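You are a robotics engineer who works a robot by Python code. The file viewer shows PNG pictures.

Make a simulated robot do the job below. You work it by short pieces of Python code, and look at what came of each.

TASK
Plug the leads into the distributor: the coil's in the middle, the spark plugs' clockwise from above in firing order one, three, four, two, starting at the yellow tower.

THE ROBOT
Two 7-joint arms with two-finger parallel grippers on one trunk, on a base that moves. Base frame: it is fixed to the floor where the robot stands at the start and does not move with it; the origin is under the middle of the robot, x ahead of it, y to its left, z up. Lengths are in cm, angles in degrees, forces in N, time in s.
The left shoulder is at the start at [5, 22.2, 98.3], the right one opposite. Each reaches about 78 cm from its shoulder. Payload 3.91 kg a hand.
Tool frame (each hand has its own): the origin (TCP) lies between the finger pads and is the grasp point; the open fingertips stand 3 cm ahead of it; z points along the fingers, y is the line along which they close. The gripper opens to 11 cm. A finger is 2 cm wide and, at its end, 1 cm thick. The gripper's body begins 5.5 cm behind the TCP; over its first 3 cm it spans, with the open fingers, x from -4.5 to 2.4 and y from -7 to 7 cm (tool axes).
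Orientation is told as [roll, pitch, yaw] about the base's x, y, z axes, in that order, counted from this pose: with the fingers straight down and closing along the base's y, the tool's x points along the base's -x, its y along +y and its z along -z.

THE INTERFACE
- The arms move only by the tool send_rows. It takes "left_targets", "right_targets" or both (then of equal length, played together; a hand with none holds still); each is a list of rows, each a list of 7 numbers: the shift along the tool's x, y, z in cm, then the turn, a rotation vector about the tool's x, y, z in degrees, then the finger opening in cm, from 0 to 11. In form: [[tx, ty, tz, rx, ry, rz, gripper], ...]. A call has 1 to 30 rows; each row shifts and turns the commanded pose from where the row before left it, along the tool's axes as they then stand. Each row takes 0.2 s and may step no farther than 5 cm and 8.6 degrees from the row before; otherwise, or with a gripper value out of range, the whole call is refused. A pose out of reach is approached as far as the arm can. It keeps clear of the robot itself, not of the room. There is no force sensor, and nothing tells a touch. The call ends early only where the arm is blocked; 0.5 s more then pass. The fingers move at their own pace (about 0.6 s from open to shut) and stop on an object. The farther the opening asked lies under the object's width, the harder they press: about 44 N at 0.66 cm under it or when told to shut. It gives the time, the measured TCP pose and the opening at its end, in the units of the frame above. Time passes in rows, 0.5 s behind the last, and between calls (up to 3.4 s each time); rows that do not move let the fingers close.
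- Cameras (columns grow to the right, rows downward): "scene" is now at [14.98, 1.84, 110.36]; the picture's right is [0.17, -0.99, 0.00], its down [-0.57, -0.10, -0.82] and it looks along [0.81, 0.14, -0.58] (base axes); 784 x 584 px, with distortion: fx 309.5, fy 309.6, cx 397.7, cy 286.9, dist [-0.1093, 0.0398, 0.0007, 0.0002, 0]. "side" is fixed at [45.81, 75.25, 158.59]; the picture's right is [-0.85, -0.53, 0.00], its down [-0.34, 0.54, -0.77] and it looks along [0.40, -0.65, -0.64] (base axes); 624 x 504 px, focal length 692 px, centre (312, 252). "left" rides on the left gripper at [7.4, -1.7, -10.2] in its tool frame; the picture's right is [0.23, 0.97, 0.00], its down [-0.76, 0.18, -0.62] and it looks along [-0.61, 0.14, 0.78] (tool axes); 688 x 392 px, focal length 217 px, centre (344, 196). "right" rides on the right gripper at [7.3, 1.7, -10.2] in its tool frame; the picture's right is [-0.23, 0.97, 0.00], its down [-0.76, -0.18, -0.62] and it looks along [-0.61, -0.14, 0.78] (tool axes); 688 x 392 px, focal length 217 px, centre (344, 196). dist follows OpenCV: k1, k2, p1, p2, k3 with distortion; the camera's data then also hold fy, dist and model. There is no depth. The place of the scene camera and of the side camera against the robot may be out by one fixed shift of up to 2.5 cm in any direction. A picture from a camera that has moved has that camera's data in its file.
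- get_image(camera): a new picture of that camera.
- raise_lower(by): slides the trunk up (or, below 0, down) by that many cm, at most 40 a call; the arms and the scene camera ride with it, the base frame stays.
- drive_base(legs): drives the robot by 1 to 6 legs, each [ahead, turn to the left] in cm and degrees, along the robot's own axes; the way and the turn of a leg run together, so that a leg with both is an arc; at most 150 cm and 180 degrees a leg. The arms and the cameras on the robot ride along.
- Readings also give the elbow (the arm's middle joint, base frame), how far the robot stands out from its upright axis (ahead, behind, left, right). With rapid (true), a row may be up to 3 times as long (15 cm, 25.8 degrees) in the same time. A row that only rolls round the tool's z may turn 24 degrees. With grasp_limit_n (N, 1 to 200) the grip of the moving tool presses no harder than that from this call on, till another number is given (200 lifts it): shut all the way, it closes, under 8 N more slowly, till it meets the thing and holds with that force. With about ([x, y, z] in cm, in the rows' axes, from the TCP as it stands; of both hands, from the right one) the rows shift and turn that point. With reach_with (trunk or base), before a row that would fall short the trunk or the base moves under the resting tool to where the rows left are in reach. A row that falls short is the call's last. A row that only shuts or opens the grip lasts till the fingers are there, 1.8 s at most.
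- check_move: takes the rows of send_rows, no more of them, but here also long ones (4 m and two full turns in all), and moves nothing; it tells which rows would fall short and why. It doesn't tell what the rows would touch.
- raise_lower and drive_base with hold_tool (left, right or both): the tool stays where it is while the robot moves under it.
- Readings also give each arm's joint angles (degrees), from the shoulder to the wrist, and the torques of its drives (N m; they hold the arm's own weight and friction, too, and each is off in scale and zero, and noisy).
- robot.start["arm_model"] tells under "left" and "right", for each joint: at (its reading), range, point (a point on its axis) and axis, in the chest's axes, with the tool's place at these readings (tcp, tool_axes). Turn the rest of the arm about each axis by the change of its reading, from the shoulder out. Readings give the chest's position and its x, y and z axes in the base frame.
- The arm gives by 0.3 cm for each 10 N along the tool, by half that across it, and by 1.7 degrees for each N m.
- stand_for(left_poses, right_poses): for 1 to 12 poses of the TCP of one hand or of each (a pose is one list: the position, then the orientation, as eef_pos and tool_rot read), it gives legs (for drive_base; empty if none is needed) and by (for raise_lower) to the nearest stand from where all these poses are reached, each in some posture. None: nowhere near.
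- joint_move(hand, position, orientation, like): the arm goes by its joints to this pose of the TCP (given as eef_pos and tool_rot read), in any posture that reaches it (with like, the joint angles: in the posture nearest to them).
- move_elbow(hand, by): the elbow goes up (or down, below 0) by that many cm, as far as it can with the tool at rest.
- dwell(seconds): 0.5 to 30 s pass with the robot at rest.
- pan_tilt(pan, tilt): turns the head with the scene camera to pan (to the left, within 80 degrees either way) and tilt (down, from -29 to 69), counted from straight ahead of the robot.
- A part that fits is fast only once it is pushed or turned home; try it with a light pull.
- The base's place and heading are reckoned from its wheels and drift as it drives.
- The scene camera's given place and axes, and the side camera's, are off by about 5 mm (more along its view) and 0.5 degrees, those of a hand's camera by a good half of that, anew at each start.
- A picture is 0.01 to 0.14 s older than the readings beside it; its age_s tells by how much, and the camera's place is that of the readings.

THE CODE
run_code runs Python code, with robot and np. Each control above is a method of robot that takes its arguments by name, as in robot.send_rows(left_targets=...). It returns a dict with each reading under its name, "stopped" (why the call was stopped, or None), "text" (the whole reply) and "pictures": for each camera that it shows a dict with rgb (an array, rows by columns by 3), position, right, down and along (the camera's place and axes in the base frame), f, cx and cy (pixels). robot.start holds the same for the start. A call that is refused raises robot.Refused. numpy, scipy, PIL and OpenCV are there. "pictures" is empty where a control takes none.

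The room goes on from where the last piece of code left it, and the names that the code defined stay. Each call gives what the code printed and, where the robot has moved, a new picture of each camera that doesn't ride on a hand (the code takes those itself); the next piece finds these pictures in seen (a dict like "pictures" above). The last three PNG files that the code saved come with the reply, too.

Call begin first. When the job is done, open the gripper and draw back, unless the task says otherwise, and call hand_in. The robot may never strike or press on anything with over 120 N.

Request:
begin()

```text
The code runs in /workdir/runs/start0.
t: 0.0
left_eef_pos: [34.05, 26.97, 107.11]
left_tool_rot: [0.0, 0.0, 0.2]
left_finger_gap: 10.99
left_joint angles: [-11.6, 134.3, 41.8, 100.6, 138.0, -100.7, 36.9]
left_joint torques: [5.97, 4.88, 3.86, -5.32, 0.02, 0.03, -0.06]
left_elbow: [10.81, 42.67, 119.33]
right_eef_pos: [33.86, -4.41, 111.08]
right_tool_rot: [0.2, -0.1, -0.1]
right_finger_gap: 11.0
right_joint angles: [128.2, 17.2, -76.5, 83.3, -53.0, 115.2, -100.7]
right_joint torques: [7.62, 2.11, 3.59, -2.67, 0.02, 0.08, -0.05]
right_elbow: [27.7, -29.13, 116.57]
trunk travel left (down, up): [-22.5, 25.7]
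robot x, y, heading: [0.43, -0.26, -0.0]
stands out: [38.8, 29.3, 50.1, 35.8]
chest position: [-0.02, -0.02, 98.37]
chest axes: [[1.0, 0.0, 0.0], [0.0, 1.0, 0.0], [0.0, 0.0, 1.0]]
head pan, tilt: [9.5, 35.2]
at 0 s; pictures: scene, side
```

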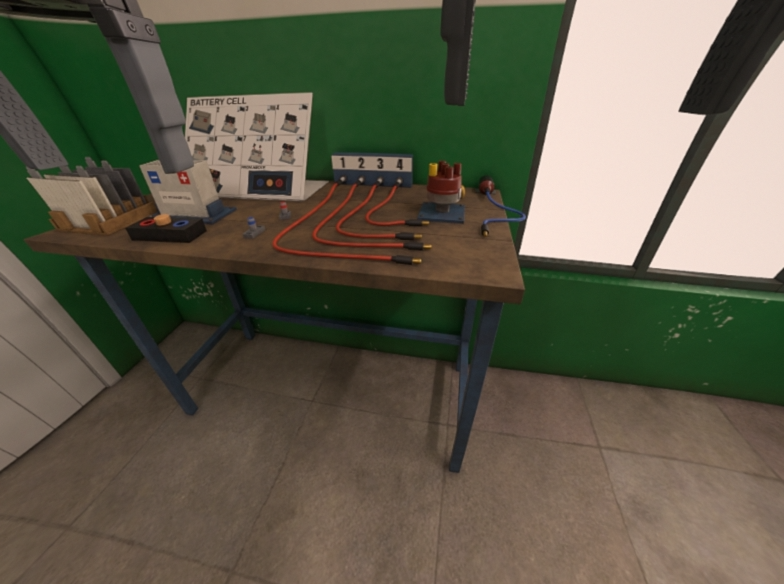

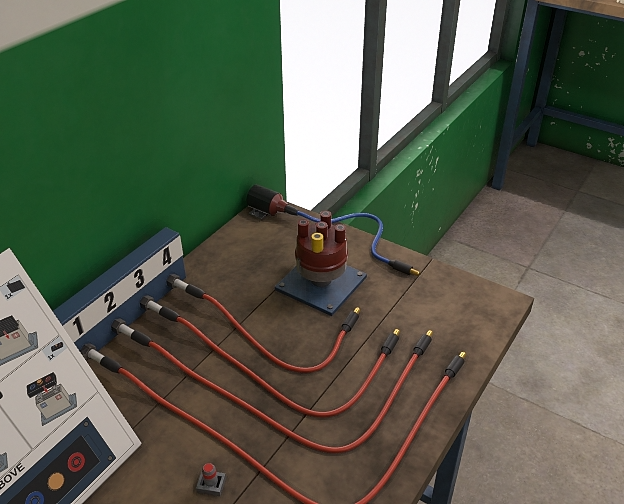

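```python
import pprint, cv2
from PIL import Image
for k,v in robot.start.items():
    if k not in('pictures','text'): print(k, v)
for k,p in robot.start['pictures'].items():
    print(k,{a:b for a,b in p.items() if a!='rgb'})
def save(rgb,name,crop=None,s=1):
    im=Image.fromarray(np.asarray(rgb).astype(np.uint8))
    if crop: im=im.crop(crop)
    if s!=1: im=im.resize((int(im.width*s),int(im.height*s)),Image.LANCZOS)
    im.save(name)
save(robot.start['pictures']['scene']['rgb'],'a.png',(260,130,540,290),4)
save(robot.start['pictures']['side']['rgb'],'b.png',(230,170,490,400),4)
r=robot.get_image(camera='right')
print(r.keys()); print(r['text'])
save(r['pictures']['right']['rgb'],'c.png',None,1.5)
```

```text
stopped None
t 0.0
left_eef_pos [34.05, 26.97, 107.11]
left_tool_rot [0.0, 0.0, 0.2]
left_finger_gap 10.99
left_joint angles [-11.6, 134.3, 41.8, 100.6, 138.0, -100.7, 36.9]
left_joint torques [5.97, 4.88, 3.86, -5.32, 0.02, 0.03, -0.06]
left_elbow [10.81, 42.67, 119.33]
right_eef_pos [33.86, -4.41, 111.08]
right_tool_rot [0.2, -0.1, -0.1]
right_finger_gap 11.0
right_joint angles [128.2, 17.2, -76.5, 83.3, -53.0, 115.2, -100.7]
right_joint torques [7.62, 2.11, 3.59, -2.67, 0.02, 0.08, -0.05]
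right_elbow [27.7, -29.13, 116.57]
trunk travel left (down, up) [-22.5, 25.7]
robot x, y, heading [0.43, -0.26, -0.0]
stands out [38.8, 29.3, 50.1, 35.8]
chest position [-0.02, -0.02, 98.37]
chest axes [[1.0, 0.0, 0.0], [0.0, 1.0, 0.0], [0.0, 0.0, 1.0]]
head pan, tilt [9.5, 35.2]
arm_model {'left': {'at': [-11.64, 134.26, 41.84, 100.6, 138.0, -100.7, 36.92], 'range': [[-66.0, 170.0], [-23.0, 147.0], [-147.0, 147.0], [2.0, 144.0], [-164.0, 164.0], [-115.0, 115.0], [-172.0, 172.0]], 'point': [[5.0, 15.78, 0.0], [5.0, 22.22, 0.0], [6.26, 28.62, 6.1], [10.84, 42.61, 20.98], [18.67, 38.41, 24.16], [34.06, 26.87, 27.81], [34.07, 26.87, 22.31]], 'axis': [[0.0, -1.0, 0.0], [0.9794, 0.0, -0.2018], [-0.1408, -0.7161, -0.6836], [0.5456, 0.52, -0.6572], [-0.7861, 0.5893, -0.1864], [-0.5998, -0.8002, -0.0003], [-0.0008, 0.0002, 1.0]], 'slides': [False, False, False, False, False, False, False], 'tcp': [34.08, 26.87, 8.81], 'tool_axes': [[-1.0, -0.0012, -0.0008], [-0.0012, 1.0, -0.0002], [0.0008, -0.0002, -1.0]]}, 'right': {'at': [128.21, 17.21, -76.52, 83.32, -52.99, 115.16, -100.71], 'range': [[-66.0, 170.0], [-23.0, 147.0], [-147.0, 147.0], [2.0, 144.0], [-164.0, 164.0], [-115.0, 115.0], [-172.0, 172.0]], 'point': [[5.0, -15.78, 0.0], [5.0, -22.22, 0.0], [11.7, -24.87, 5.28], [27.5, -29.17, 18.31], [30.53, -21.79, 23.34], [33.83, -4.4, 31.71], [33.84, -4.39, 26.21]], 'axis': [[0.0, -1.0, 0.0], [0.6186, 0.0, -0.7857], [0.7505, -0.2959, 0.5909], [-0.6557, -0.2226, 0.7214], [0.1687, 0.8882, 0.4275], [-0.9824, 0.187, -0.0007], [0.0012, 0.0023, -1.0]], 'slides': [False, False, False, False, False, False, False], 'tcp': [33.85, -4.35, 12.71], 'tool_axes': [[-1.0, 0.0012, -0.0012], [0.0012, 1.0, 0.0023], [0.0012, 0.0023, -1.0]]}}
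scene {'position': array([ 14.98,   1.84, 110.36]), 'right': array([ 0.1653, -0.9862,  0.    ]), 'down': array([-0.5679, -0.0952, -0.8176]), 'along': array([ 0.8063,  0.1352, -0.5758]), 'f': 309.5, 'cx': 397.7, 'cy': 286.9, 'fy': 309.6, 'dist': array([-0.1093,  0.0398,  0.0007,  0.0002,  0.    ]), 'model': 'radial', 'age_s': 0.043}
right {'position': array([ 26.45,  -2.68, 121.23]), 'right': array([0.2274, 0.9738, 0.0023]), 'down': array([ 0.7608, -0.1791,  0.6238]), 'along': array([ 0.6079, -0.1401, -0.7816]), 'f': 216.7, 'cx': 344.0, 'cy': 196.0, 'age_s': 0.025}
left {'position': array([ 26.75,  25.27, 117.4 ]), 'right': array([-2.280e-01,  9.737e-01,  1.000e-04]), 'down': array([0.7604, 0.178 , 0.6245]), 'along': array([ 0.608 ,  0.1424, -0.781 ]), 'f': 216.7, 'cx': 344.0, 'cy': 196.0, 'age_s': 0.048}
side {'position': array([ 45.81,  75.25, 158.59]), 'right': array([-0.8495, -0.5276,  0.    ]), 'down': array([-0.3382,  0.5446, -0.7675]), 'along': array([ 0.4049, -0.652 , -0.6411]), 'f': 692.4, 'cx': 312.0, 'cy': 252.0, 'age_s': 0.07}
dict_keys(['stopped', 'text', 'taken', 'pictures'])
taken
at 0 s; pictures: a.png, b.png, c.png
```

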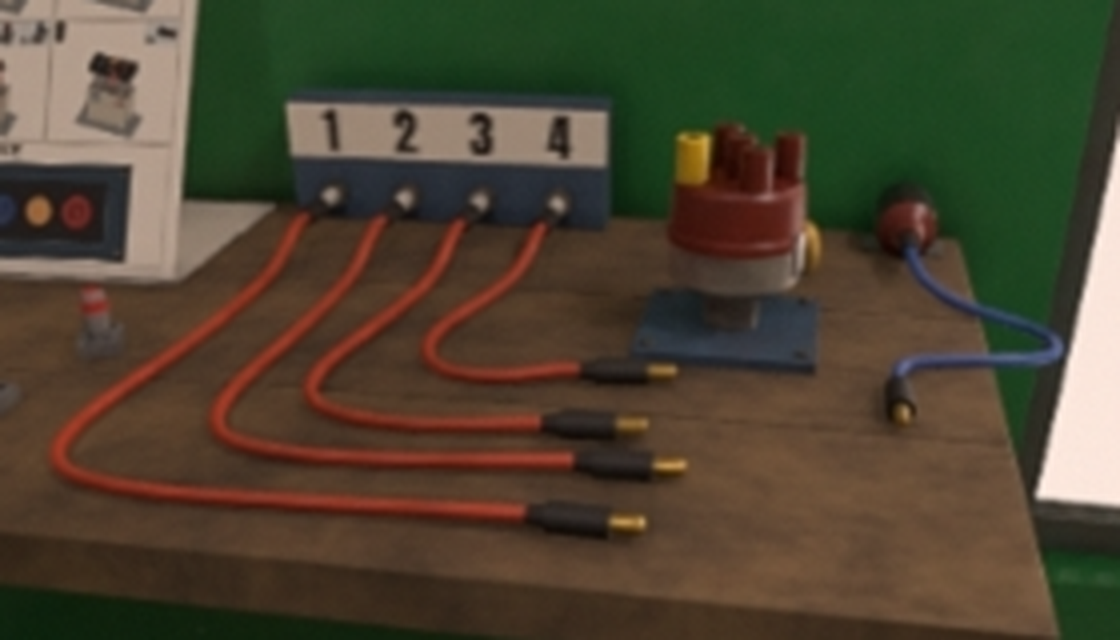

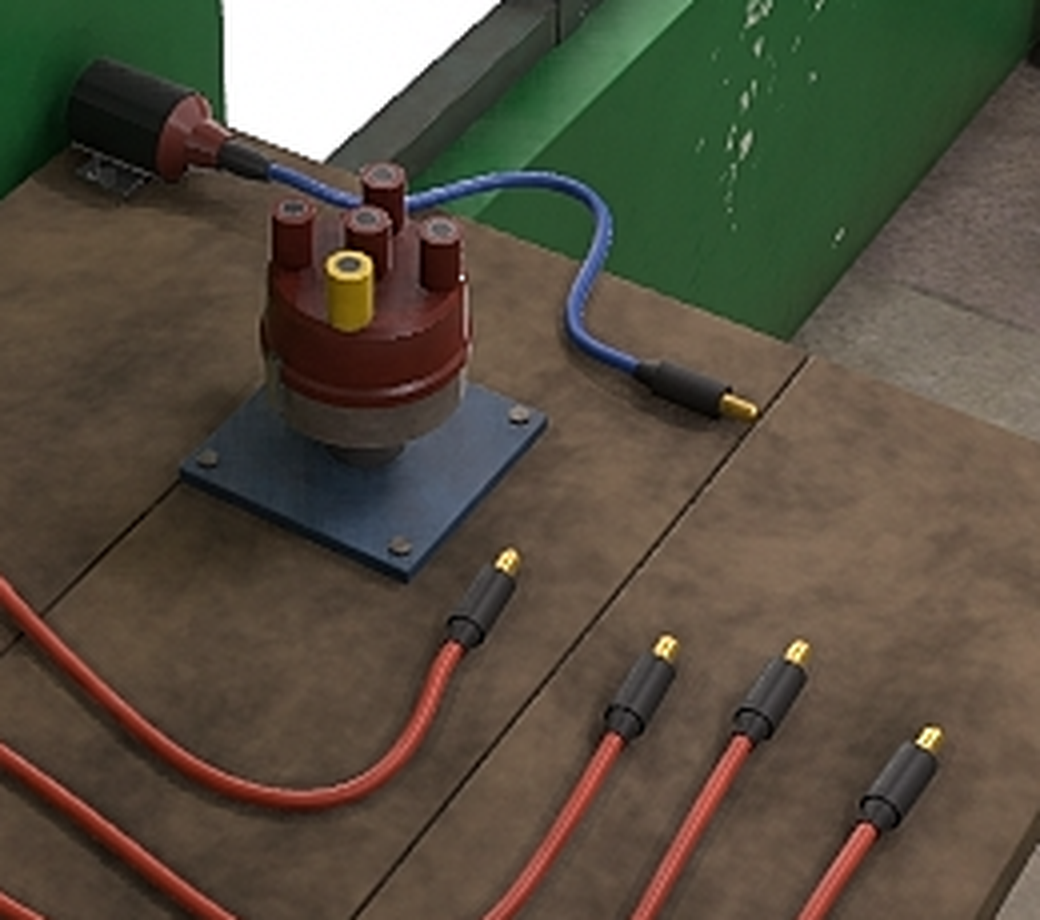

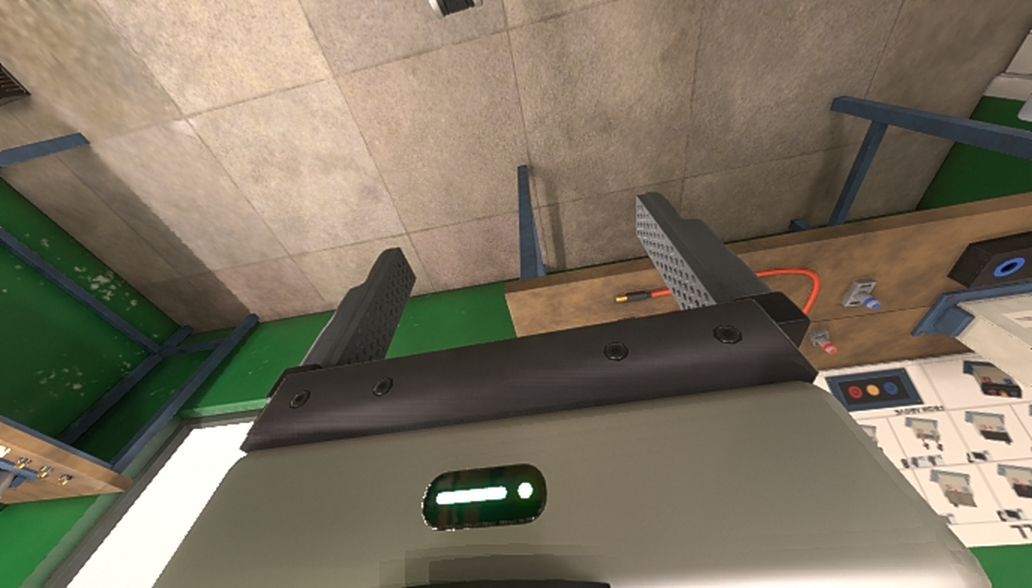

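```python
from scipy.spatial.transform import Rotation as Rot
np.set_printoptions(precision=2,suppress=True,linewidth=160)
def Kd(p):
    K=np.array([[p['f'],0,p['cx']],[0,p.get('fy',p['f']),p['cy']],[0,0,1.]])
    return K,np.array(p.get('dist',np.zeros(5)),float)
def Rc(p): return np.array([p['right'],p['down'],p['along']]).T
def ray(p,uv):
    K,d=Kd(p)
    n=cv2.undistortPoints(np.array([[uv]],float),K,d).ravel()
    v=Rc(p)@np.array([n[0],n[1],1]); return np.array(p['position'],float),v/np.linalg.norm(v)
def proj(p,X):
    K,d=Kd(p); X=np.atleast_2d(X).astype(float)
    Xc=(X-p['position'])@Rc(p)
    uv,_=cv2.projectPoints(Xc,np.zeros(3),np.zeros(3),K,d); return uv.reshape(-1,2).squeeze()
def tri(obs):
    A=np.zeros((3,3));b=np.zeros(3);rs=[]
    for p,uv in obs:
        o,v=ray(p,uv);M=np.eye(3)-np.outer(v,v);A+=M;b+=M@o;rs.append((o,M))
    X=np.linalg.solve(A,b)
    return X,np.array([np.linalg.norm(M@(X-o)) for o,M in rs])
def onz(p,uv,z):
    o,v=ray(p,uv);return o+v*(z-o[2])/v[2]
S0=robot.start['pictures']['scene'];D0=robot.start['pictures']['side']
a=lambda x,y:(260+x/4-.5,130+y/4-.5)
b=lambda x,y:(230+x/4-.5,170+y/4-.5)
pts={'yellow':(a(693,136),b(349,263)),'near':(a(759,149),b(440,229)),'right':(a(791,136),b(382,174)),'far':(a(729,126),b(293,208)),'mid':(a(742,137),b(367,218)),
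'tip4':(a(677,371),b(511,551)),'tip3':(a(648,425),b(669,637)),'tip2':(a(686,465),b(802,642)),'tip1':(a(646,523),b(934,729)),'tipc':(a(902,417),b(757,411)),
'back4':(a(581,370),b(457,644)),'back3':(a(543,423),b(615,736)),'back2':(a(575,461),b(744,738)),'back1':(a(527,513),b(870,826)),'backc':(a(900,375),b(640,371)),
'plateNL':(a(632,352),b(408,572)),'plateNR':(a(817,362),b(548,420)),'tablecorner':((524,290),(534,297)),
's1':(a(330,196),(92,353)),'s4':(a(557,205),(177,283)),'coil':(a(908,243),b(225,152))}
for k,(u,v) in pts.items(): print(k,*tri([(S0,u),(D0,v)]))
```

```text
yellow [88.1   5.86 93.69] [0.23 0.23]
near [86.34  2.08 93.55] [0.22 0.22]
right [90.01  0.3  93.55] [0.26 0.26]
far [91.81  3.96 93.54] [0.25 0.25]
mid [89.    3.08 93.59] [0.27 0.27]
tip4 [80.71  5.62 82.32] [0.16 0.16]
tip3 [73.38  6.53 82.34] [0.15 0.15]
tip2 [68.95  4.24 82.49] [0.14 0.14]
tip1 [63.07  5.61 82.44] [0.09 0.09]
tipc [75.91 -6.55 82.74] [0.15 0.15]
back4 [80.05 11.02 82.26] [0.16 0.16]
back3 [72.85 11.96 82.26] [0.14 0.14]
back2 [68.77  9.65 82.34] [0.16 0.16]
back1 [63.23 11.04 82.37] [0.12 0.12]
backc [81.33 -6.68 82.63] [0.06 0.06]
plateNL [83.68  8.51 82.05] [0.16 0.16]
plateNR [83.27 -2.17 82.28] [0.01 0.01]
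tablecorner [ 58.02 -11.91  81.65] [0.23 0.23]
s1 [108.08  34.99  83.42] [0.17 0.17]
s4 [107.48  17.    83.53] [0.05 0.05]
coil [103.74  -8.87  83.57] [0.29 0.29]
at 0 s; pictures: none, as the robot has not moved
```

```python
r=robot.pan_tilt(pan=0,tilt=69); print(r['text']); print(r['pictures'].keys())
p=robot.get_image(camera='scene')['pictures']['scene']; save(p['rgb'],'a.png')
r=robot.pan_tilt(pan=-55,tilt=40)
p=robot.get_image(camera='scene')['pictures']['scene']; save(p['rgb'],'b.png'); Pr=p
p=robot.get_image(camera='left')['pictures']['left']; save(p['rgb'],'c.png',None,1.5)
r=robot.pan_tilt(pan=0,tilt=35)
```

```text
t: 1.1
left_eef_pos: [34.05, 26.97, 107.11]
left_tool_rot: [0.0, 0.0, 0.2]
left_finger_gap: 10.99
left_joint angles: [-11.6, 134.3, 41.8, 100.6, 138.0, -100.7, 36.9]
left_joint torques: [6.02, 4.88, 3.88, -5.22, 0.0, 0.05, -0.05]
left_elbow: [10.81, 42.67, 119.33]
right_eef_pos: [33.86, -4.41, 111.08]
right_tool_rot: [0.2, -0.1, -0.1]
right_finger_gap: 11.0
right_joint angles: [128.2, 17.2, -76.5, 83.3, -53.0, 115.2, -100.7]
right_joint torques: [7.92, 2.15, 3.29, -2.78, -0.02, 0.07, 0.0]
right_elbow: [27.7, -29.13, 116.57]
trunk travel left (down, up): [-22.5, 25.7]
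robot x, y, heading: [0.43, -0.26, -0.0]
stands out: [38.8, 29.3, 50.1, 35.8]
chest position: [-0.02, -0.02, 98.37]
chest axes: [[1.0, 0.0, 0.0], [0.0, 1.0, 0.0], [0.0, 0.0, 1.0]]
head pan, tilt: [7.1, 43.6]
cut short: leg 1
dict_keys([])
at 4 s; pictures: scene, side, a.png, b.png, c.png
```

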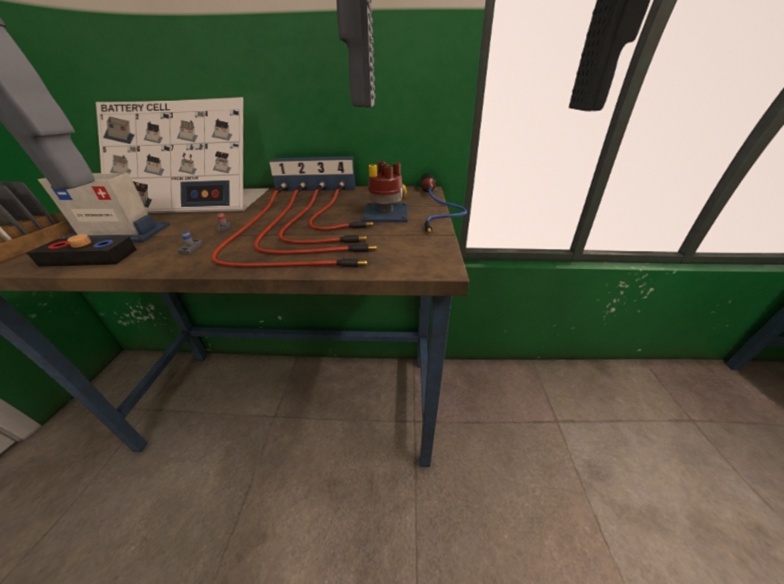

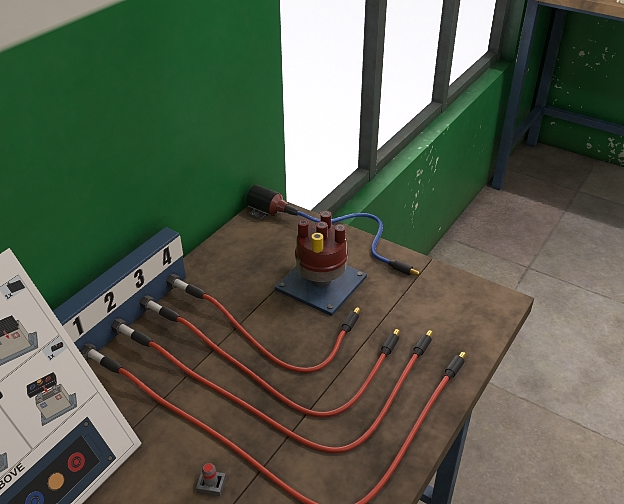

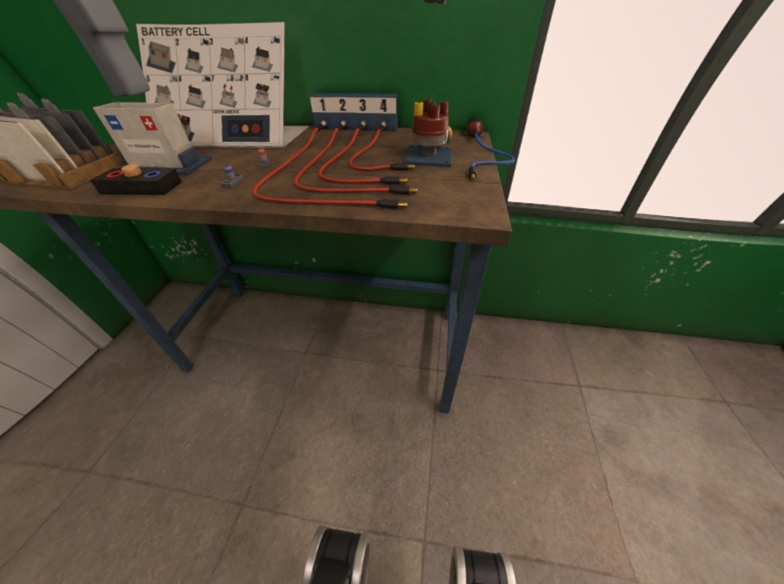

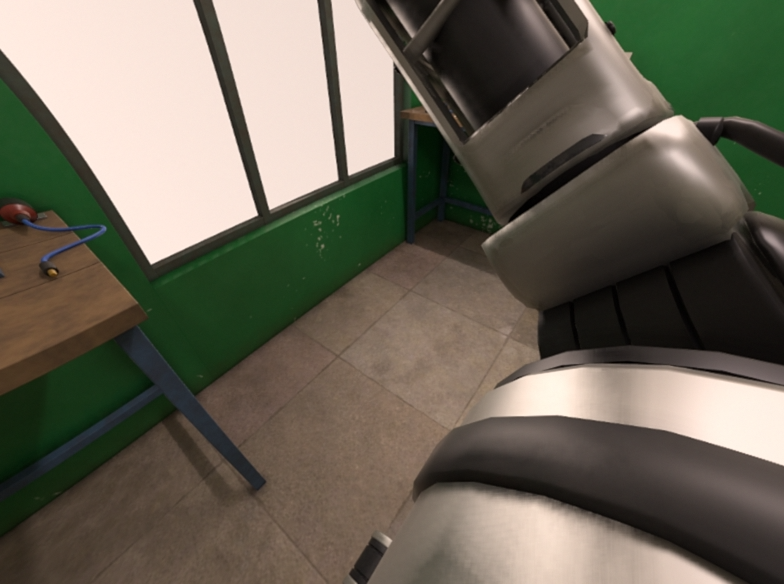

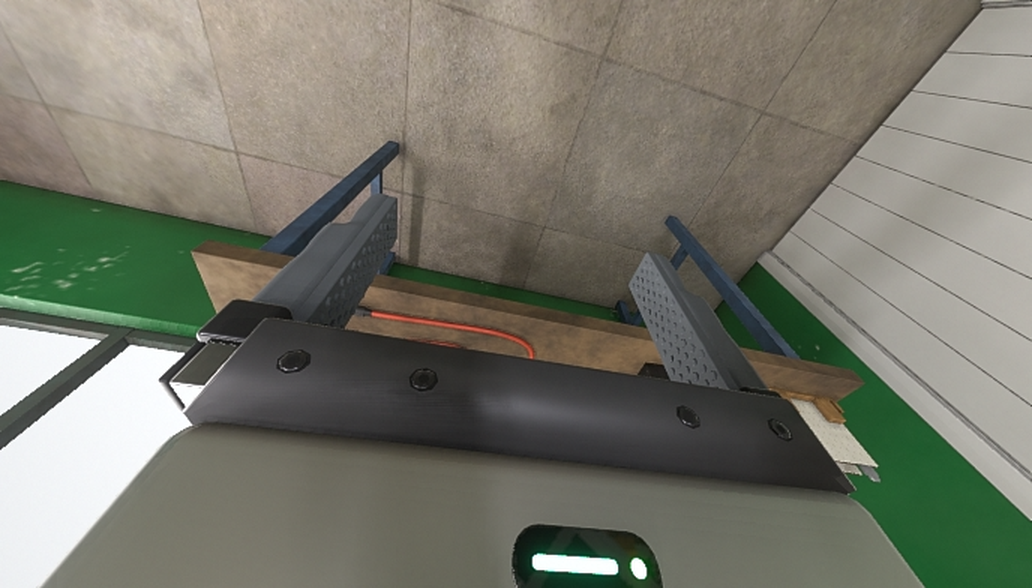

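```python
from scipy.optimize import least_squares
R0=np.diag([-1.,1,-1])
def rpy2R(r): return Rot.from_euler('xyz',r,degrees=True).as_matrix()@R0
def R2rpy(R): return Rot.from_matrix(R@R0.T).as_euler('xyz',degrees=True)
def Rax(ax,deg): 
    ax=np.array(ax,float); return Rot.from_rotvec(ax/np.linalg.norm(ax)*np.radians(deg)).as_matrix()
X_,Y_,Z_=np.eye(3)
AM=robot.start['arm_model']
def rod(a,t):
    K=np.array([[0,-a[2],a[1]],[a[2],0,-a[0]],[-a[1],a[0],0]]);return np.eye(3)+np.sin(t)*K+(1-np.cos(t))*K@K
for h in AM:
    m=AM[h]; m['A']=np.array(m['axis'])/np.linalg.norm(m['axis'],axis=1)[:,None]; m['P']=np.array(m['point']); m['lo'],m['hi']=np.array(m['range']).T
def fk(h,q):
    m=AM[h];R=np.eye(3);t=np.zeros(3);P=[];A=[]
    for i in range(7):
        P.append(R@m['P'][i]+t);A.append(R@m['A'][i])
        Ri=rod(m['A'][i],np.radians(q[i]-m['at'][i])); t=t+R@(m['P'][i]-Ri@m['P'][i]); R=R@Ri
    return R@np.array(m['tcp'])+t,R@np.array(m['tool_axes']).T,np.array(P),np.array(A)
def ik(h,p,R,q0,it=60,center=0.3):
    m=AM[h];q=np.array(q0,float);mid=(m['lo']+m['hi'])/2;hw=(m['hi']-m['lo'])/2
    for k in range(it):
        pp,RR,P,A=fk(h,q)
        e=np.r_[p-pp,20*Rot.from_matrix(R@RR.T).as_rotvec()]
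        J=np.r_[np.cross(A,pp-P).T,20*A.T]
        Jp=J.T@np.linalg.inv(J@J.T+1*np.eye(6))
        dq=np.degrees(Jp@e)
        if k<it-12: dq+=(np.eye(7)-Jp@J)@(-center*30*((q-mid)/hw)**5)
        s=np.abs(dq).max()
        if s>20:dq*=20/s
        q=np.clip(q+dq,m['lo'],m['hi'])
    pp,RR,P,A=fk(h,q)
    err=np.linalg.norm(np.r_[p-pp,20*Rot.from_matrix(R@RR.T).as_rotvec()])
    return q,err,np.minimum(q-m['lo'],m['hi']-q).min(),P
def Rins(az,el=0):
    z=np.array([np.cos(np.radians(az)),np.sin(np.radians(az)),0]);x=Z_;R=np.c_[x,np.cross(z,x),z]
    return R@Rax(Y_,-el)
def Rpick(az):  # az: azimuth the pin points to
    x=-np.array([np.cos(np.radians(az)),np.sin(np.radians(az)),0]);z=-Z_;return np.c_[x,np.cross(z,x),z]
def tochest(st,p,R):
    Rz=Rax(Z_,st[2]);return Rz.T@(np.array(p)-[st[0],st[1],st[3]]),Rz.T@R
def best(h,st,p,R,n=6):
    pc,Rcx=tochest(st,p,R);out=[];rs=np.random.RandomState(0)
    for i in range(n):
        q0=rs.uniform(AM[h]['lo'],AM[h]['hi'])*0.6
        q,e,mg,P=ik(h,pc,Rcx,q0,40)
        if e<0.3: out.append((mg,q,Rax(Z_,st[2])@P[3]+[st[0],st[1],st[3]]))
    return sorted(out,key=lambda t:-t[0])
T={'1':np.array([88.1,5.86,93.6]),'2':np.array([86.34,2.08,93.6]),'4':np.array([90.01,.3,93.6]),'3':np.array([91.81,3.96,93.6]),'c':np.array([89.05,3.05,93.6])}
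def insp(k,az): R=Rins(az); return T[k]+[0,0,4]-2.3*R[:,2],R
poses={'pc':([79,-6.6,85],Rpick(180)),'p1':([63,9,85],Rpick(-90)),'p4':([80,9,85],Rpick(-90)),'park':([100,6,85],Rpick(-90)),
'ic':insp('c',30),'i1':insp('1',0),'i3':insp('3',125),'i4':insp('4',95),'i2':insp('2',18)}
for st in [(32,0,0,105),(42,-22,30,105),(50,-35,45,105),(50,-35,45,115)]:
    print(st)
    for k,(p,R) in poses.items():
        o=best('right',st,p,R)
        print('  ',k,[(round(a),b.round().tolist(),c.round().tolist()) for a,b,c in o[:1]])
```

```text
(32, 0, 0, 105)
   pc [(29, [92.0, 23.0, -95.0, 88.0, 92.0, -86.0, -115.0], [65.0, -32.0, 106.0])]
   p1 [(3, [99.0, -2.0, -99.0, 100.0, 97.0, -79.0, -169.0], [66.0, -19.0, 109.0])]
   p4 [(12, [104.0, -11.0, -116.0, 58.0, -62.0, 74.0, -28.0], [65.0, -15.0, 111.0])]
   park []
   ic [(35, [69.0, 29.0, -80.0, 109.0, -13.0, -47.0, -97.0], [62.0, -35.0, 96.0])]
   i1 [(24, [54.0, 1.0, -68.0, 98.0, -33.0, -83.0, -112.0], [61.0, -21.0, 88.0])]
   i3 []
   i4 [(43, [74.0, 20.0, -69.0, 47.0, -22.0, 71.0, -89.0], [65.0, -31.0, 98.0])]
   i2 [(29, [58.0, 23.0, -71.0, 115.0, -18.0, -67.0, -107.0], [61.0, -32.0, 91.0])]
(42, -22, 30, 105)
   pc [(24, [87.0, 25.0, -89.0, 105.0, 88.0, -91.0, -70.0], [87.0, -34.0, 104.0])]
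   p1 [(8, [93.0, -15.0, -95.0, 78.0, 94.0, -85.0, -147.0], [77.0, -16.0, 106.0])]
   p4 []
   park []
   ic [(28, [48.0, 14.0, -64.0, 116.0, -32.0, -84.0, -116.0], [80.0, -32.0, 86.0])]
   i1 [(9, [47.0, -14.0, -60.0, 84.0, -58.0, -102.0, -117.0], [72.0, -20.0, 86.0])]
   i3 [(45, [72.0, 27.0, -68.0, 56.0, -22.0, 70.0, -88.0], [86.0, -36.0, 97.0])]
   i4 [(41, [65.0, 52.0, -72.0, 103.0, -21.0, 16.0, -84.0], [84.0, -49.0, 97.0])]
   i2 [(23, [38.0, 0.0, -60.0, 112.0, -50.0, -92.0, -125.0], [73.0, -28.0, 82.0])]
(50, -35, 45, 105)
   pc [(21, [85.0, 16.0, -86.0, 97.0, 85.0, -94.0, -54.0], [94.0, -31.0, 102.0])]
   p1 []
   p4 []
   park []
   ic [(22, [46.0, -0.0, -61.0, 101.0, -45.0, -93.0, -118.0], [84.0, -30.0, 85.0])]
   i1 []
   i3 [(59, [69.0, 36.0, -68.0, 75.0, -22.0, 45.0, -85.0], [97.0, -42.0, 96.0])]
   i4 [(30, [78.0, 51.0, -90.0, 114.0, -34.0, -14.0, -66.0], [99.0, -49.0, 101.0])]
   i2 [(11, [42.0, -12.0, -60.0, 92.0, -61.0, -100.0, -121.0], [78.0, -27.0, 84.0])]
(50, -35, 45, 115)
   pc [(22, [65.0, 15.0, -81.0, 93.0, 66.0, -93.0, -59.0], [92.0, -32.0, 103.0])]
   p1 []
   p4 []
   park []
   ic [(21, [30.0, -2.0, -58.0, 93.0, -60.0, -79.0, -110.0], [79.0, -34.0, 90.0])]
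   i1 []
   i3 [(53, [56.0, 30.0, -63.0, 65.0, -26.0, 51.0, -96.0], [95.0, -41.0, 101.0])]
   i4 [(39, [41.0, 44.0, -61.0, 105.0, -27.0, -3.0, -98.0], [94.0, -50.0, 99.0])]
   i2 [(11, [29.0, -12.0, -58.0, 84.0, -70.0, -91.0, -108.0], [74.0, -31.0, 90.0])]
at 4 s; pictures: none, as the robot has not moved
```

```python
from scipy.spatial.transform import Slerp
ST={}
def upd(r):
    for k,v in r.items():
        if k not in('pictures','text'): ST[k]=v
    return r
upd(r)
def pose(h): return np.array(ST[h+'_eef_pos'],float),rpy2R(ST[h+'_tool_rot'])
GR={'left':11.,'right':11.}
def show(h='right'):
    print(h,ST[h+'_eef_pos'],ST[h+'_tool_rot'],'gap',ST[h+'_finger_gap'],'q',ST[h+'_joint angles'],'elb',ST[h+'_elbow'],'chest',ST['chest position'],'stopped',ST['stopped'])
def mkrows(p0,R0_,wps,g,step=3.,ang=7.):
    rows=[];pc,Rq=p0,R0_
    for p1,R1 in wps:
        p1=np.array(p1,float)
        rv=Rot.from_matrix(Rq.T@R1).as_rotvec()
        n=max(1,int(np.ceil(max(np.linalg.norm(p1-pc)/step,np.degrees(np.linalg.norm(rv))/ang))))
        d=(p1-pc)/n;dR=Rot.from_rotvec(rv/n).as_matrix()
        for i in range(n):
            rows.append([*map(float,Rq.T@d),*map(float,np.degrees(rv/n)),float(g)]);Rq=Rq@dR
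        pc=p1
    return rows
def send(h,rows,**kw):
    for i in range(0,len(rows),30):
        r=upd(robot.send_rows(**{h+'_targets':rows[i:i+30]},**kw))
        if r['stopped']: print('STOPPED',r['stopped']);print(r['text']);break
    return r
def go(h,p=None,R=None,g=None,step=3.,ang=7.,wps=None,quiet=False,**kw):
    p0,R0_=pose(h)
    if g is not None: GR[h]=g
    if wps is None: wps=[(p0 if p is None else p,R0_ if R is None else R)]
    r=send(h,mkrows(p0,R0_,wps,GR[h],step,ang),**kw)
    if not quiet: show(h)
    return r
def chk(h,wps):
    p0,R0_=pose(h)
    rows=mkrows(p0,R0_,wps,GR[h],400,170)
    r=robot.check_move(**{h+'_targets':rows}); print(r['text']); return r
def pic(c):
    p=robot.get_image(camera=c)['pictures'][c]
    if c in('left','right'): p['tool']=pose(c)
    return p
go('right',[30,-30,107],R0)
r=upd(robot.pan_tilt(pan=0,tilt=69));print(r['text'])
p=pic('scene');Pb=p;save(p['rgb'],'a.png',None,1.3)
```

```text
right [29.97, -29.93, 106.93] [0.3, -0.1, -0.1] gap 11.0 q [157.4, 62.5, -114.4, 107.3, -49.6, 115.4, -132.3] elb [11.99, -47.82, 112.47] chest [-0.01, 0.02, 98.33] stopped None
t: 8.1
left_eef_pos: [34.05, 26.97, 107.11]
left_tool_rot: [0.0, 0.0, 0.2]
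left_finger_gap: 10.99
left_joint angles: [-11.7, 134.2, 41.8, 100.7, 137.9, -100.6, 37.0]
left_joint torques: [5.95, 4.75, 3.98, -5.23, 0.01, 0.05, -0.06]
left_elbow: [10.81, 42.67, 119.33]
right_eef_pos: [29.98, -29.88, 106.97]
right_tool_rot: [0.0, -0.1, -0.1]
right_finger_gap: 11.0
right_joint angles: [157.3, 62.3, -114.3, 107.3, -49.7, 115.4, -132.2]
right_joint torques: [4.47, -7.0, 3.1, -2.33, 0.06, 0.06, -0.03]
right_elbow: [11.42, -47.57, 112.39]
trunk travel left (down, up): [-22.5, 25.7]
robot x, y, heading: [0.43, -0.26, -0.0]
stands out: [38.8, 29.3, 50.1, 54.6]
chest position: [-0.02, 0.02, 98.33]
chest axes: [[1.0, 0.0, 0.0], [0.0, 1.0, 0.0], [0.0, 0.0, 1.0]]
head pan, tilt: [0.0, 68.7]
at 8 s; pictures: scene, side, a.png
```

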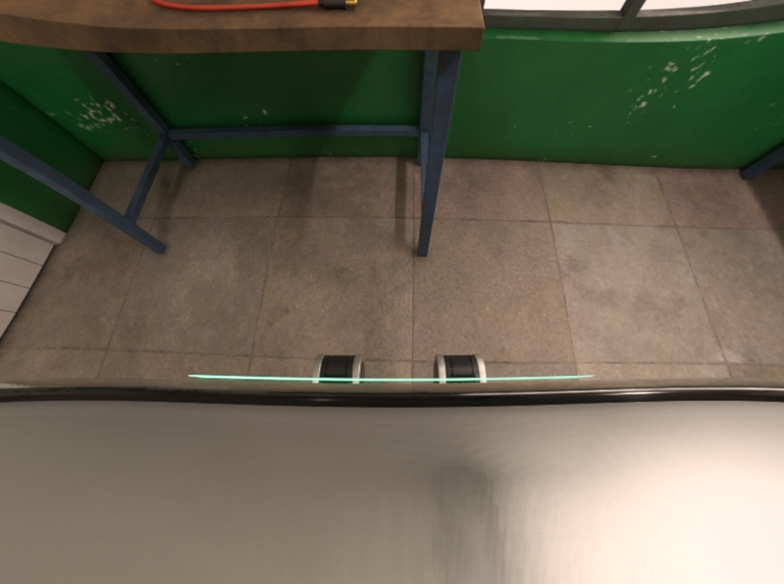

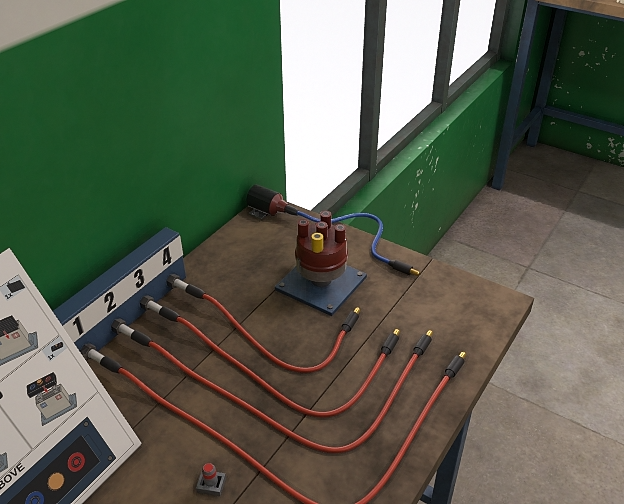

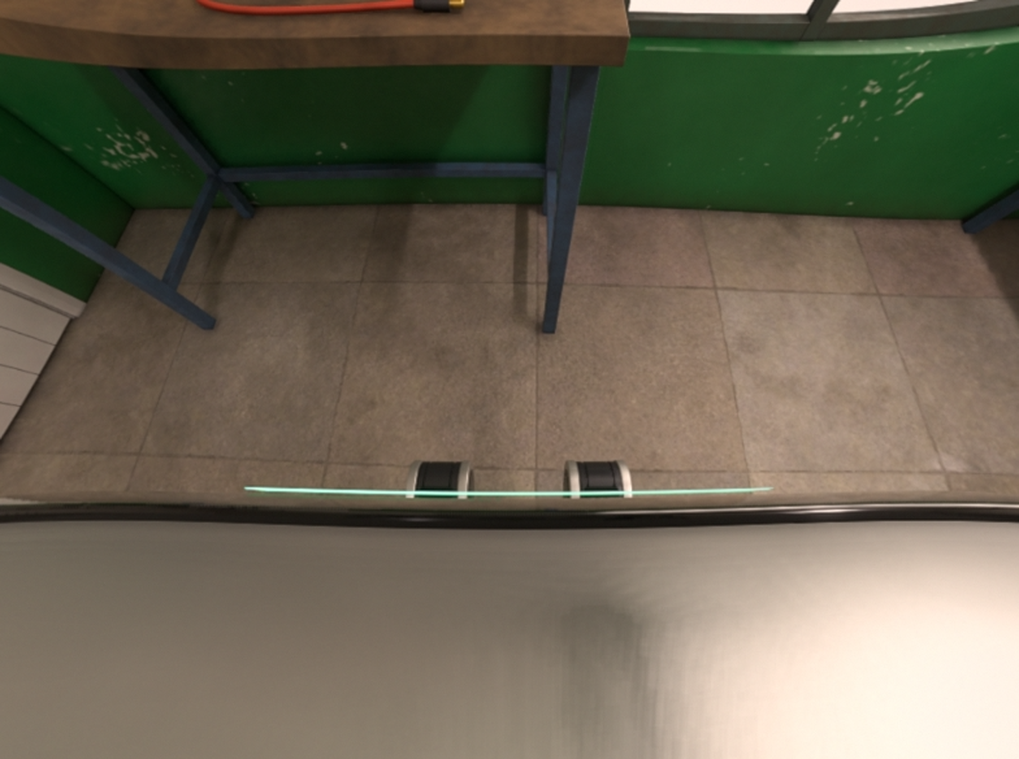

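```python
print(Pb['position'])
for uv,z in [((313,365),10),((364,365),10),((338,355),10),((434,365),10),((486,365),10),((460,355),10),((418,256),0),((427,256),0),((163,253),0),((300,156),0),((600,165),0),((481,50),78)]: print(uv,onz(Pb,uv,z))
st=(0,0,0,98.3)
def lookR(zdir,xhint):
    z=np.array(zdir,float);z/=np.linalg.norm(z);x=np.array(xhint,float);x-=z*(x@z);x/=np.linalg.norm(x);return np.c_[x,np.cross(z,x),z]
Rl=lookR([-0.1,0.6,-0.8],[0,0,1])
for R in [lookR([-0.1,0.6,-0.8],[0,0,1]),lookR([-0.1,0.6,-0.8],[0,0,-1]),lookR([0.0,0.7,-0.7],[-1,0,0])]:
    print([(round(a),b.round().tolist(),c.round().tolist()) for a,b,c in best('right',st,[25,-42,88],R,10)[:3]])
```

```text
[ 10.64   0.01 105.09]
(313, 365) [22.2 25.8 10. ]
(364, 365) [22.37 10.21 10.  ]
(338, 355) [25.32 18.31 10.  ]
(434, 365) [ 22.38 -10.96  10.  ]
(486, 365) [ 22.23 -26.85  10.  ]
(460, 355) [ 25.35 -19.06  10.  ]
(418, 256) [64.21 -7.66  0.  ]
(427, 256) [ 64.22 -11.08   0.  ]
(163, 253) [66.3 94.9  0. ]
(300, 156) [115.15  44.3    0.  ]
(600, 165) [111.95 -93.02   0.  ]
(481, 50) [ 58.48 -12.15  78.  ]
[(21, [56.0, 111.0, -57.0, 106.0, -42.0, 94.0, -101.0], [-2.0, -51.0, 104.0]), (13, [122.0, 5.0, 104.0, 106.0, -131.0, -102.0, -19.0], [30.0, -27.0, 114.0]), (11, [120.0, 4.0, 103.0, 106.0, -130.0, -104.0, -20.0], [31.0, -26.0, 113.0])]
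[(24, [44.0, 114.0, -51.0, 106.0, -39.0, 91.0, 75.0], [-2.0, -50.0, 107.0]), (20, [59.0, 110.0, -59.0, 106.0, 137.0, -95.0, -100.0], [-2.0, -51.0, 104.0]), (5, [112.0, 3.0, 97.0, 106.0, -125.0, -110.0, 154.0], [33.0, -26.0, 109.0])]
[(13, [6.0, 134.0, -48.0, 105.0, -4.0, 78.0, 137.0], [4.0, -45.0, 118.0]), (11, [127.0, 12.0, 109.0, 105.0, -132.0, -104.0, -100.0], [28.0, -30.0, 115.0]), (8, [-1.0, 139.0, -49.0, 105.0, 3.0, 78.0, 130.0], [7.0, -43.0, 120.0])]
at 8 s; pictures: none, as the robot has not moved
```

```python
R=lookR([-0.1,0.6,-0.8],[0,0,1])
r=upd(robot.joint_move(hand='right',position=[25,-42,88],orientation=list(R2rpy(R)),like=[56,111,-57,106,-42,94,-101]));show()
p=pic('right');Pt=p;save(p['rgb'],'a.png',None,1.5)
upd(robot.pan_tilt(pan=0,tilt=35))
```

```text
right [24.91, -41.87, 87.9] [-0.2, 37.3, -80.8] gap 11.0 q [55.5, 110.8, -56.9, 106.1, -42.0, 94.5, -100.3] elb [-1.91, -50.58, 104.02] chest [-0.09, -0.03, 98.09] stopped None
at 13 s; pictures: scene, side, a.png
```

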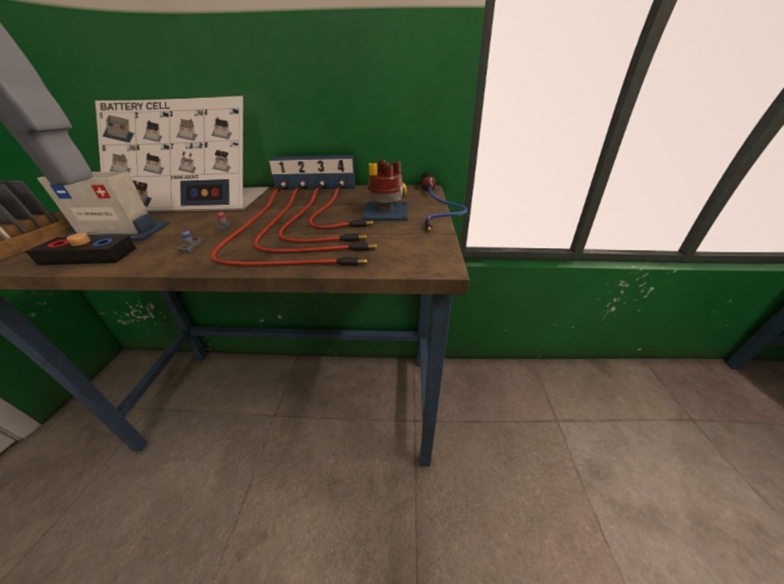

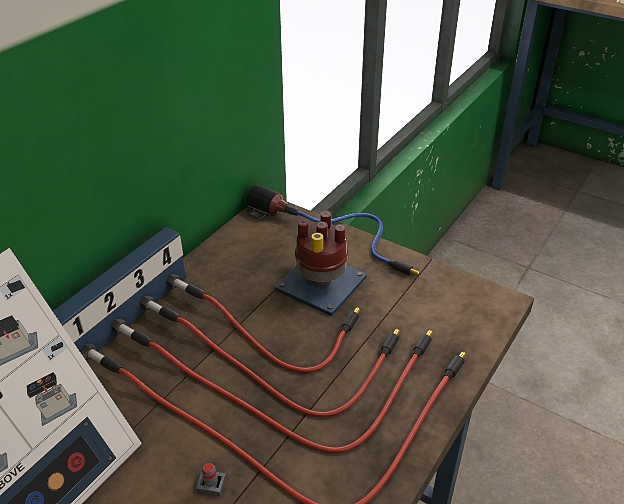

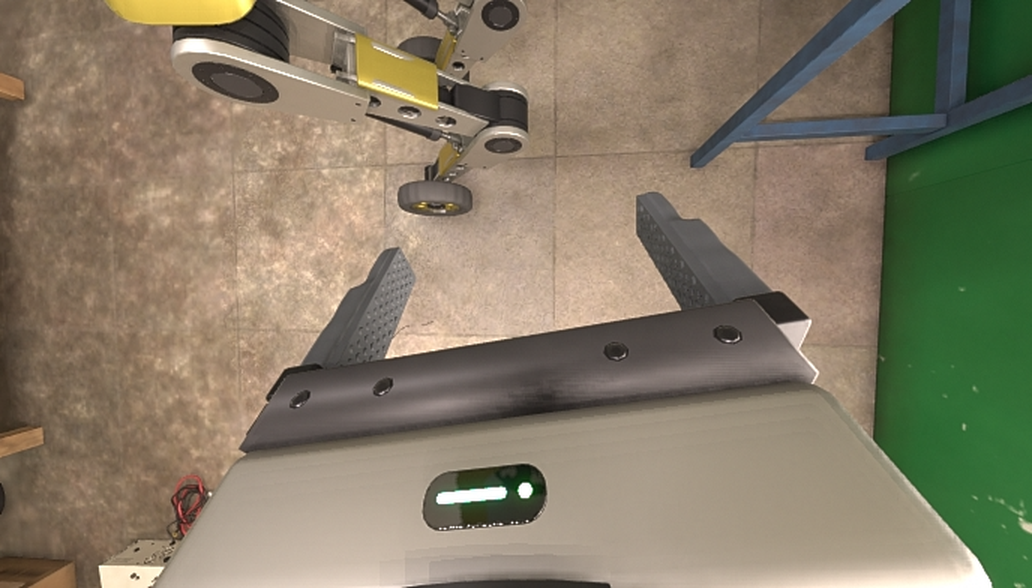

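```python
print(tri([(Pb,(486,380)),(Pt,(503/1.5,146/1.5))]), onz(Pt,(436/1.5,205/1.5),10), onz(Pt,(398/1.5,200/1.5),10),onz(Pt,(473/1.5,200/1.5),10))
go('right',[25,-42,88],lookR([-0.25,0.9,-0.1],[0,0,1]))
p=pic('right');Pt2=p;save(p['rgb'],'a.png',None,1.5)
```

```text
(array([ 15.89, -17.34,  42.08]), array([0.56, 0.56])) [ -9.22 -18.79  10.  ] [-20.87 -16.73  10.  ] [  1.82 -17.95  10.  ]
right [25.0, -42.15, 88.1] [2.9, 83.8, -71.8] gap 11.0 q [50.3, 96.8, -71.0, 83.5, -9.9, 114.7, -115.4] elb [4.15, -51.83, 99.55] chest [-0.09, -0.03, 98.09] stopped None
at 15 s; pictures: scene, side, a.png
```

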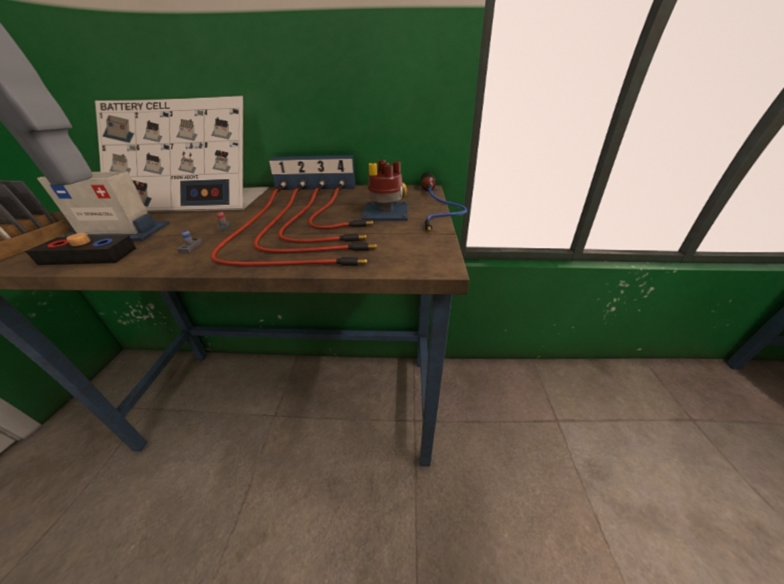

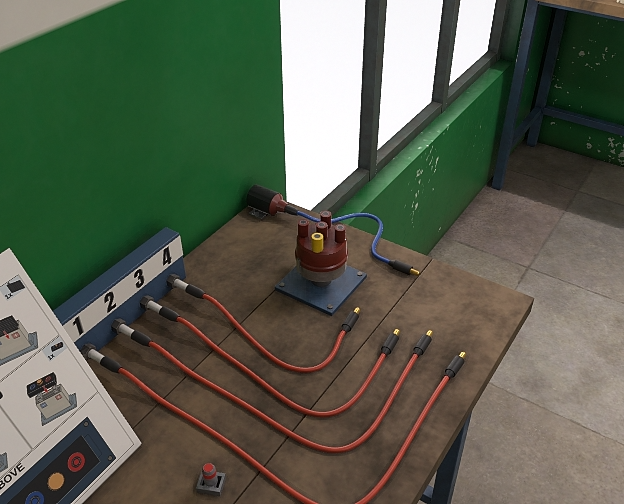

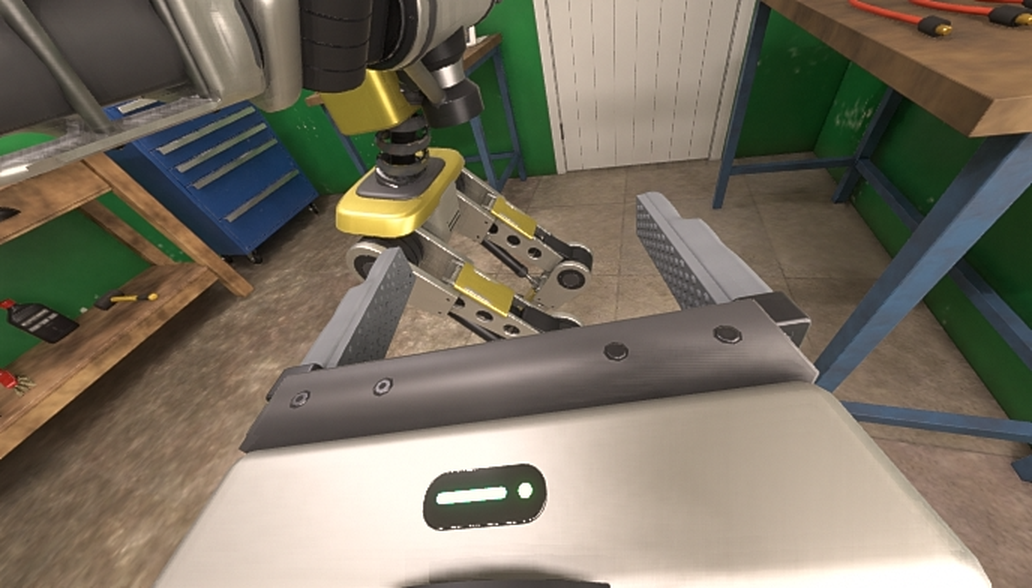

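```python
poses={'pc':([79,-6.6,85],Rpick(180)),'p1':([63,9,85],Rpick(-90)),'p4':([80,9,85],Rpick(-90)),'park':([100,4,85],Rpick(-90)),
'ic':insp('c',20),'i1':insp('1',0),'i3':insp('3',105),'i4':insp('4',60),'i2':insp('2',18)}
for st in [(34,14,0,106),(42,14,0,106),(48,14,0,108)]:
    print(st)
    for k,(p,R) in poses.items():
        o=best('right',st,p,R,8)
        s=[];
        for sg in(1,-1):
            oo=[x for x in o if x[1][5]*sg>0]
            if oo: a_,b_,c_=oo[0]; s.append((round(a_),b_.round().astype(int).tolist(),c_.round().astype(int).tolist()))
        print('  ',k,s)
```

```text
(34, 14, 0, 106)
   pc [(3, [-59, 144, 43, 102, -68, 60, 49], [61, -25, 118]), (31, [93, 47, -98, 102, 91, -84, -126], [61, -29, 107])]
   p1 [(3, [88, 26, -92, 127, 86, -88, -169], [67, -20, 105])]
   p4 [(21, [113, 13, -126, 89, -64, 62, -27], [66, -13, 117]), (5, [66, 16, -61, 89, 65, -110, 153], [66, -15, 95])]
   park []
   ic [(21, [52, 49, -64, 123, -14, -47, -102], [56, -30, 94])]
   i1 [(19, [20, 3, -33, 121, 145, 60, 35], [51, -9, 79]), (23, [45, 27, -61, 121, -28, -78, -113], [59, -20, 87])]
   i3 []
   i4 [(49, [57, 58, -62, 95, -20, 27, -87], [54, -32, 97]), (48, [34, 40, -22, 95, 114, -43, 124], [54, -27, 88])]
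   i2 [(14, [45, 51, -59, 130, -15, -52, -105], [54, -30, 93])]
(42, 14, 0, 106)
   pc [(10, [-52, 137, 39, 122, -76, 58, 62], [66, -28, 119]), (22, [90, 56, -95, 122, 88, -86, -115], [65, -32, 106])]
   p1 [(4, [116, 14, -114, 140, 94, -60, -150], [74, -14, 118])]
   p4 [(5, [132, 3, -142, 109, -47, 41, -25], [70, -9, 125]), (0, [74, 24, -76, 109, 78, -102, 172], [74, -19, 99])]
   park [(34, [98, 11, -112, 52, -71, 78, -52], [76, -12, 109]), (7, [69, 4, -43, 52, 43, -108, 121], [75, -9, 97])]
   ic [(1, [34, 51, -53, 140, 163, 55, 69], [59, -30, 90]), (4, [37, 52, -55, 140, -17, -56, -108], [60, -31, 91])]
   i1 [(8, [8, 3, -39, 136, 137, 64, 32], [53, -9, 77]), (8, [32, 24, -59, 136, -38, -85, -123], [63, -19, 83])]
   i3 [(32, [68, 39, -65, 64, -20, 83, -88], [70, -25, 98]), (18, [51, 23, -21, 64, 125, -97, 109], [70, -19, 90])]
   i4 [(29, [44, 69, -52, 115, -17, 19, -89], [56, -35, 98]), (29, [25, 59, -27, 115, 129, -27, 119], [55, -33, 92])]
   i2 []
(48, 14, 0, 108)
   pc [(9, [-50, 134, 35, 135, -86, 55, 74], [71, -29, 121]), (9, [83, 62, -92, 135, 82, -87, -107], [69, -33, 106])]
   p1 []
   p4 []
   park [(29, [102, 19, -118, 76, -72, 71, -39], [81, -16, 113]), (6, [63, 16, -53, 76, 56, -109, 136], [79, -15, 96])]
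   ic []
   i1 [(1, [-6, 4, -45, 143, 125, 60, 34], [51, -9, 78]), (1, [15, 20, -59, 143, -53, -82, -130], [61, -17, 81])]
   i3 [(40, [58, 48, -61, 84, -21, 75, -89], [71, -29, 98]), (24, [38, 29, -19, 84, 128, -91, 112], [71, -22, 88])]
   i4 [(18, [15, 74, -31, 126, -14, 17, -98], [57, -36, 99]), (18, [2, 58, -9, 126, 123, -27, 120], [55, -33, 92])]
   i2 []
at 15 s; pictures: none, as the robot has not moved
```

```python
r=upd(robot.raise_lower(by=8));show();print(ST['stands out'],ST['robot x, y, heading'])
Rv=Rpick(180)@Rax(Y_,0)
Rv=lookR([0.5,0,-0.866],[1,0,0])
o=best('right',(0,0,0,106),[36,-20,103],Rv,12)
print([(round(a),b.round().tolist(),c.round().tolist()) for a,b,c in o[:6]])
```

```text
right [25.06, -42.31, 95.99] [2.0, 83.7, -72.6] gap 11.0 q [50.4, 96.6, -71.3, 83.4, -10.3, 114.6, -115.7] elb [4.28, -52.12, 107.58] chest [0.04, 0.02, 106.3] stopped None
[38.9, 29.3, 50.1, 65.0] [0.43, -0.26, -0.0]
[(8, [112.0, 61.0, -79.0, 136.0, 90.0, -96.0, -105.0], [20.0, -47.0, 112.0]), (8, [104.0, 60.0, -70.0, 136.0, 89.0, -100.0, -105.0], [21.0, -47.0, 111.0]), (8, [102.0, 59.0, -68.0, 136.0, 88.0, -101.0, -105.0], [21.0, -47.0, 110.0]), (8, [98.0, 58.0, -64.0, 136.0, 87.0, -103.0, -105.0], [22.0, -47.0, 109.0]), (8, [96.0, 58.0, -61.0, 136.0, 87.0, -105.0, -105.0], [22.0, -46.0, 109.0]), (8, [96.0, 58.0, -62.0, 136.0, -93.0, 104.0, 75.0], [22.0, -46.0, 109.0])]
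at 17 s; pictures: scene, side
```

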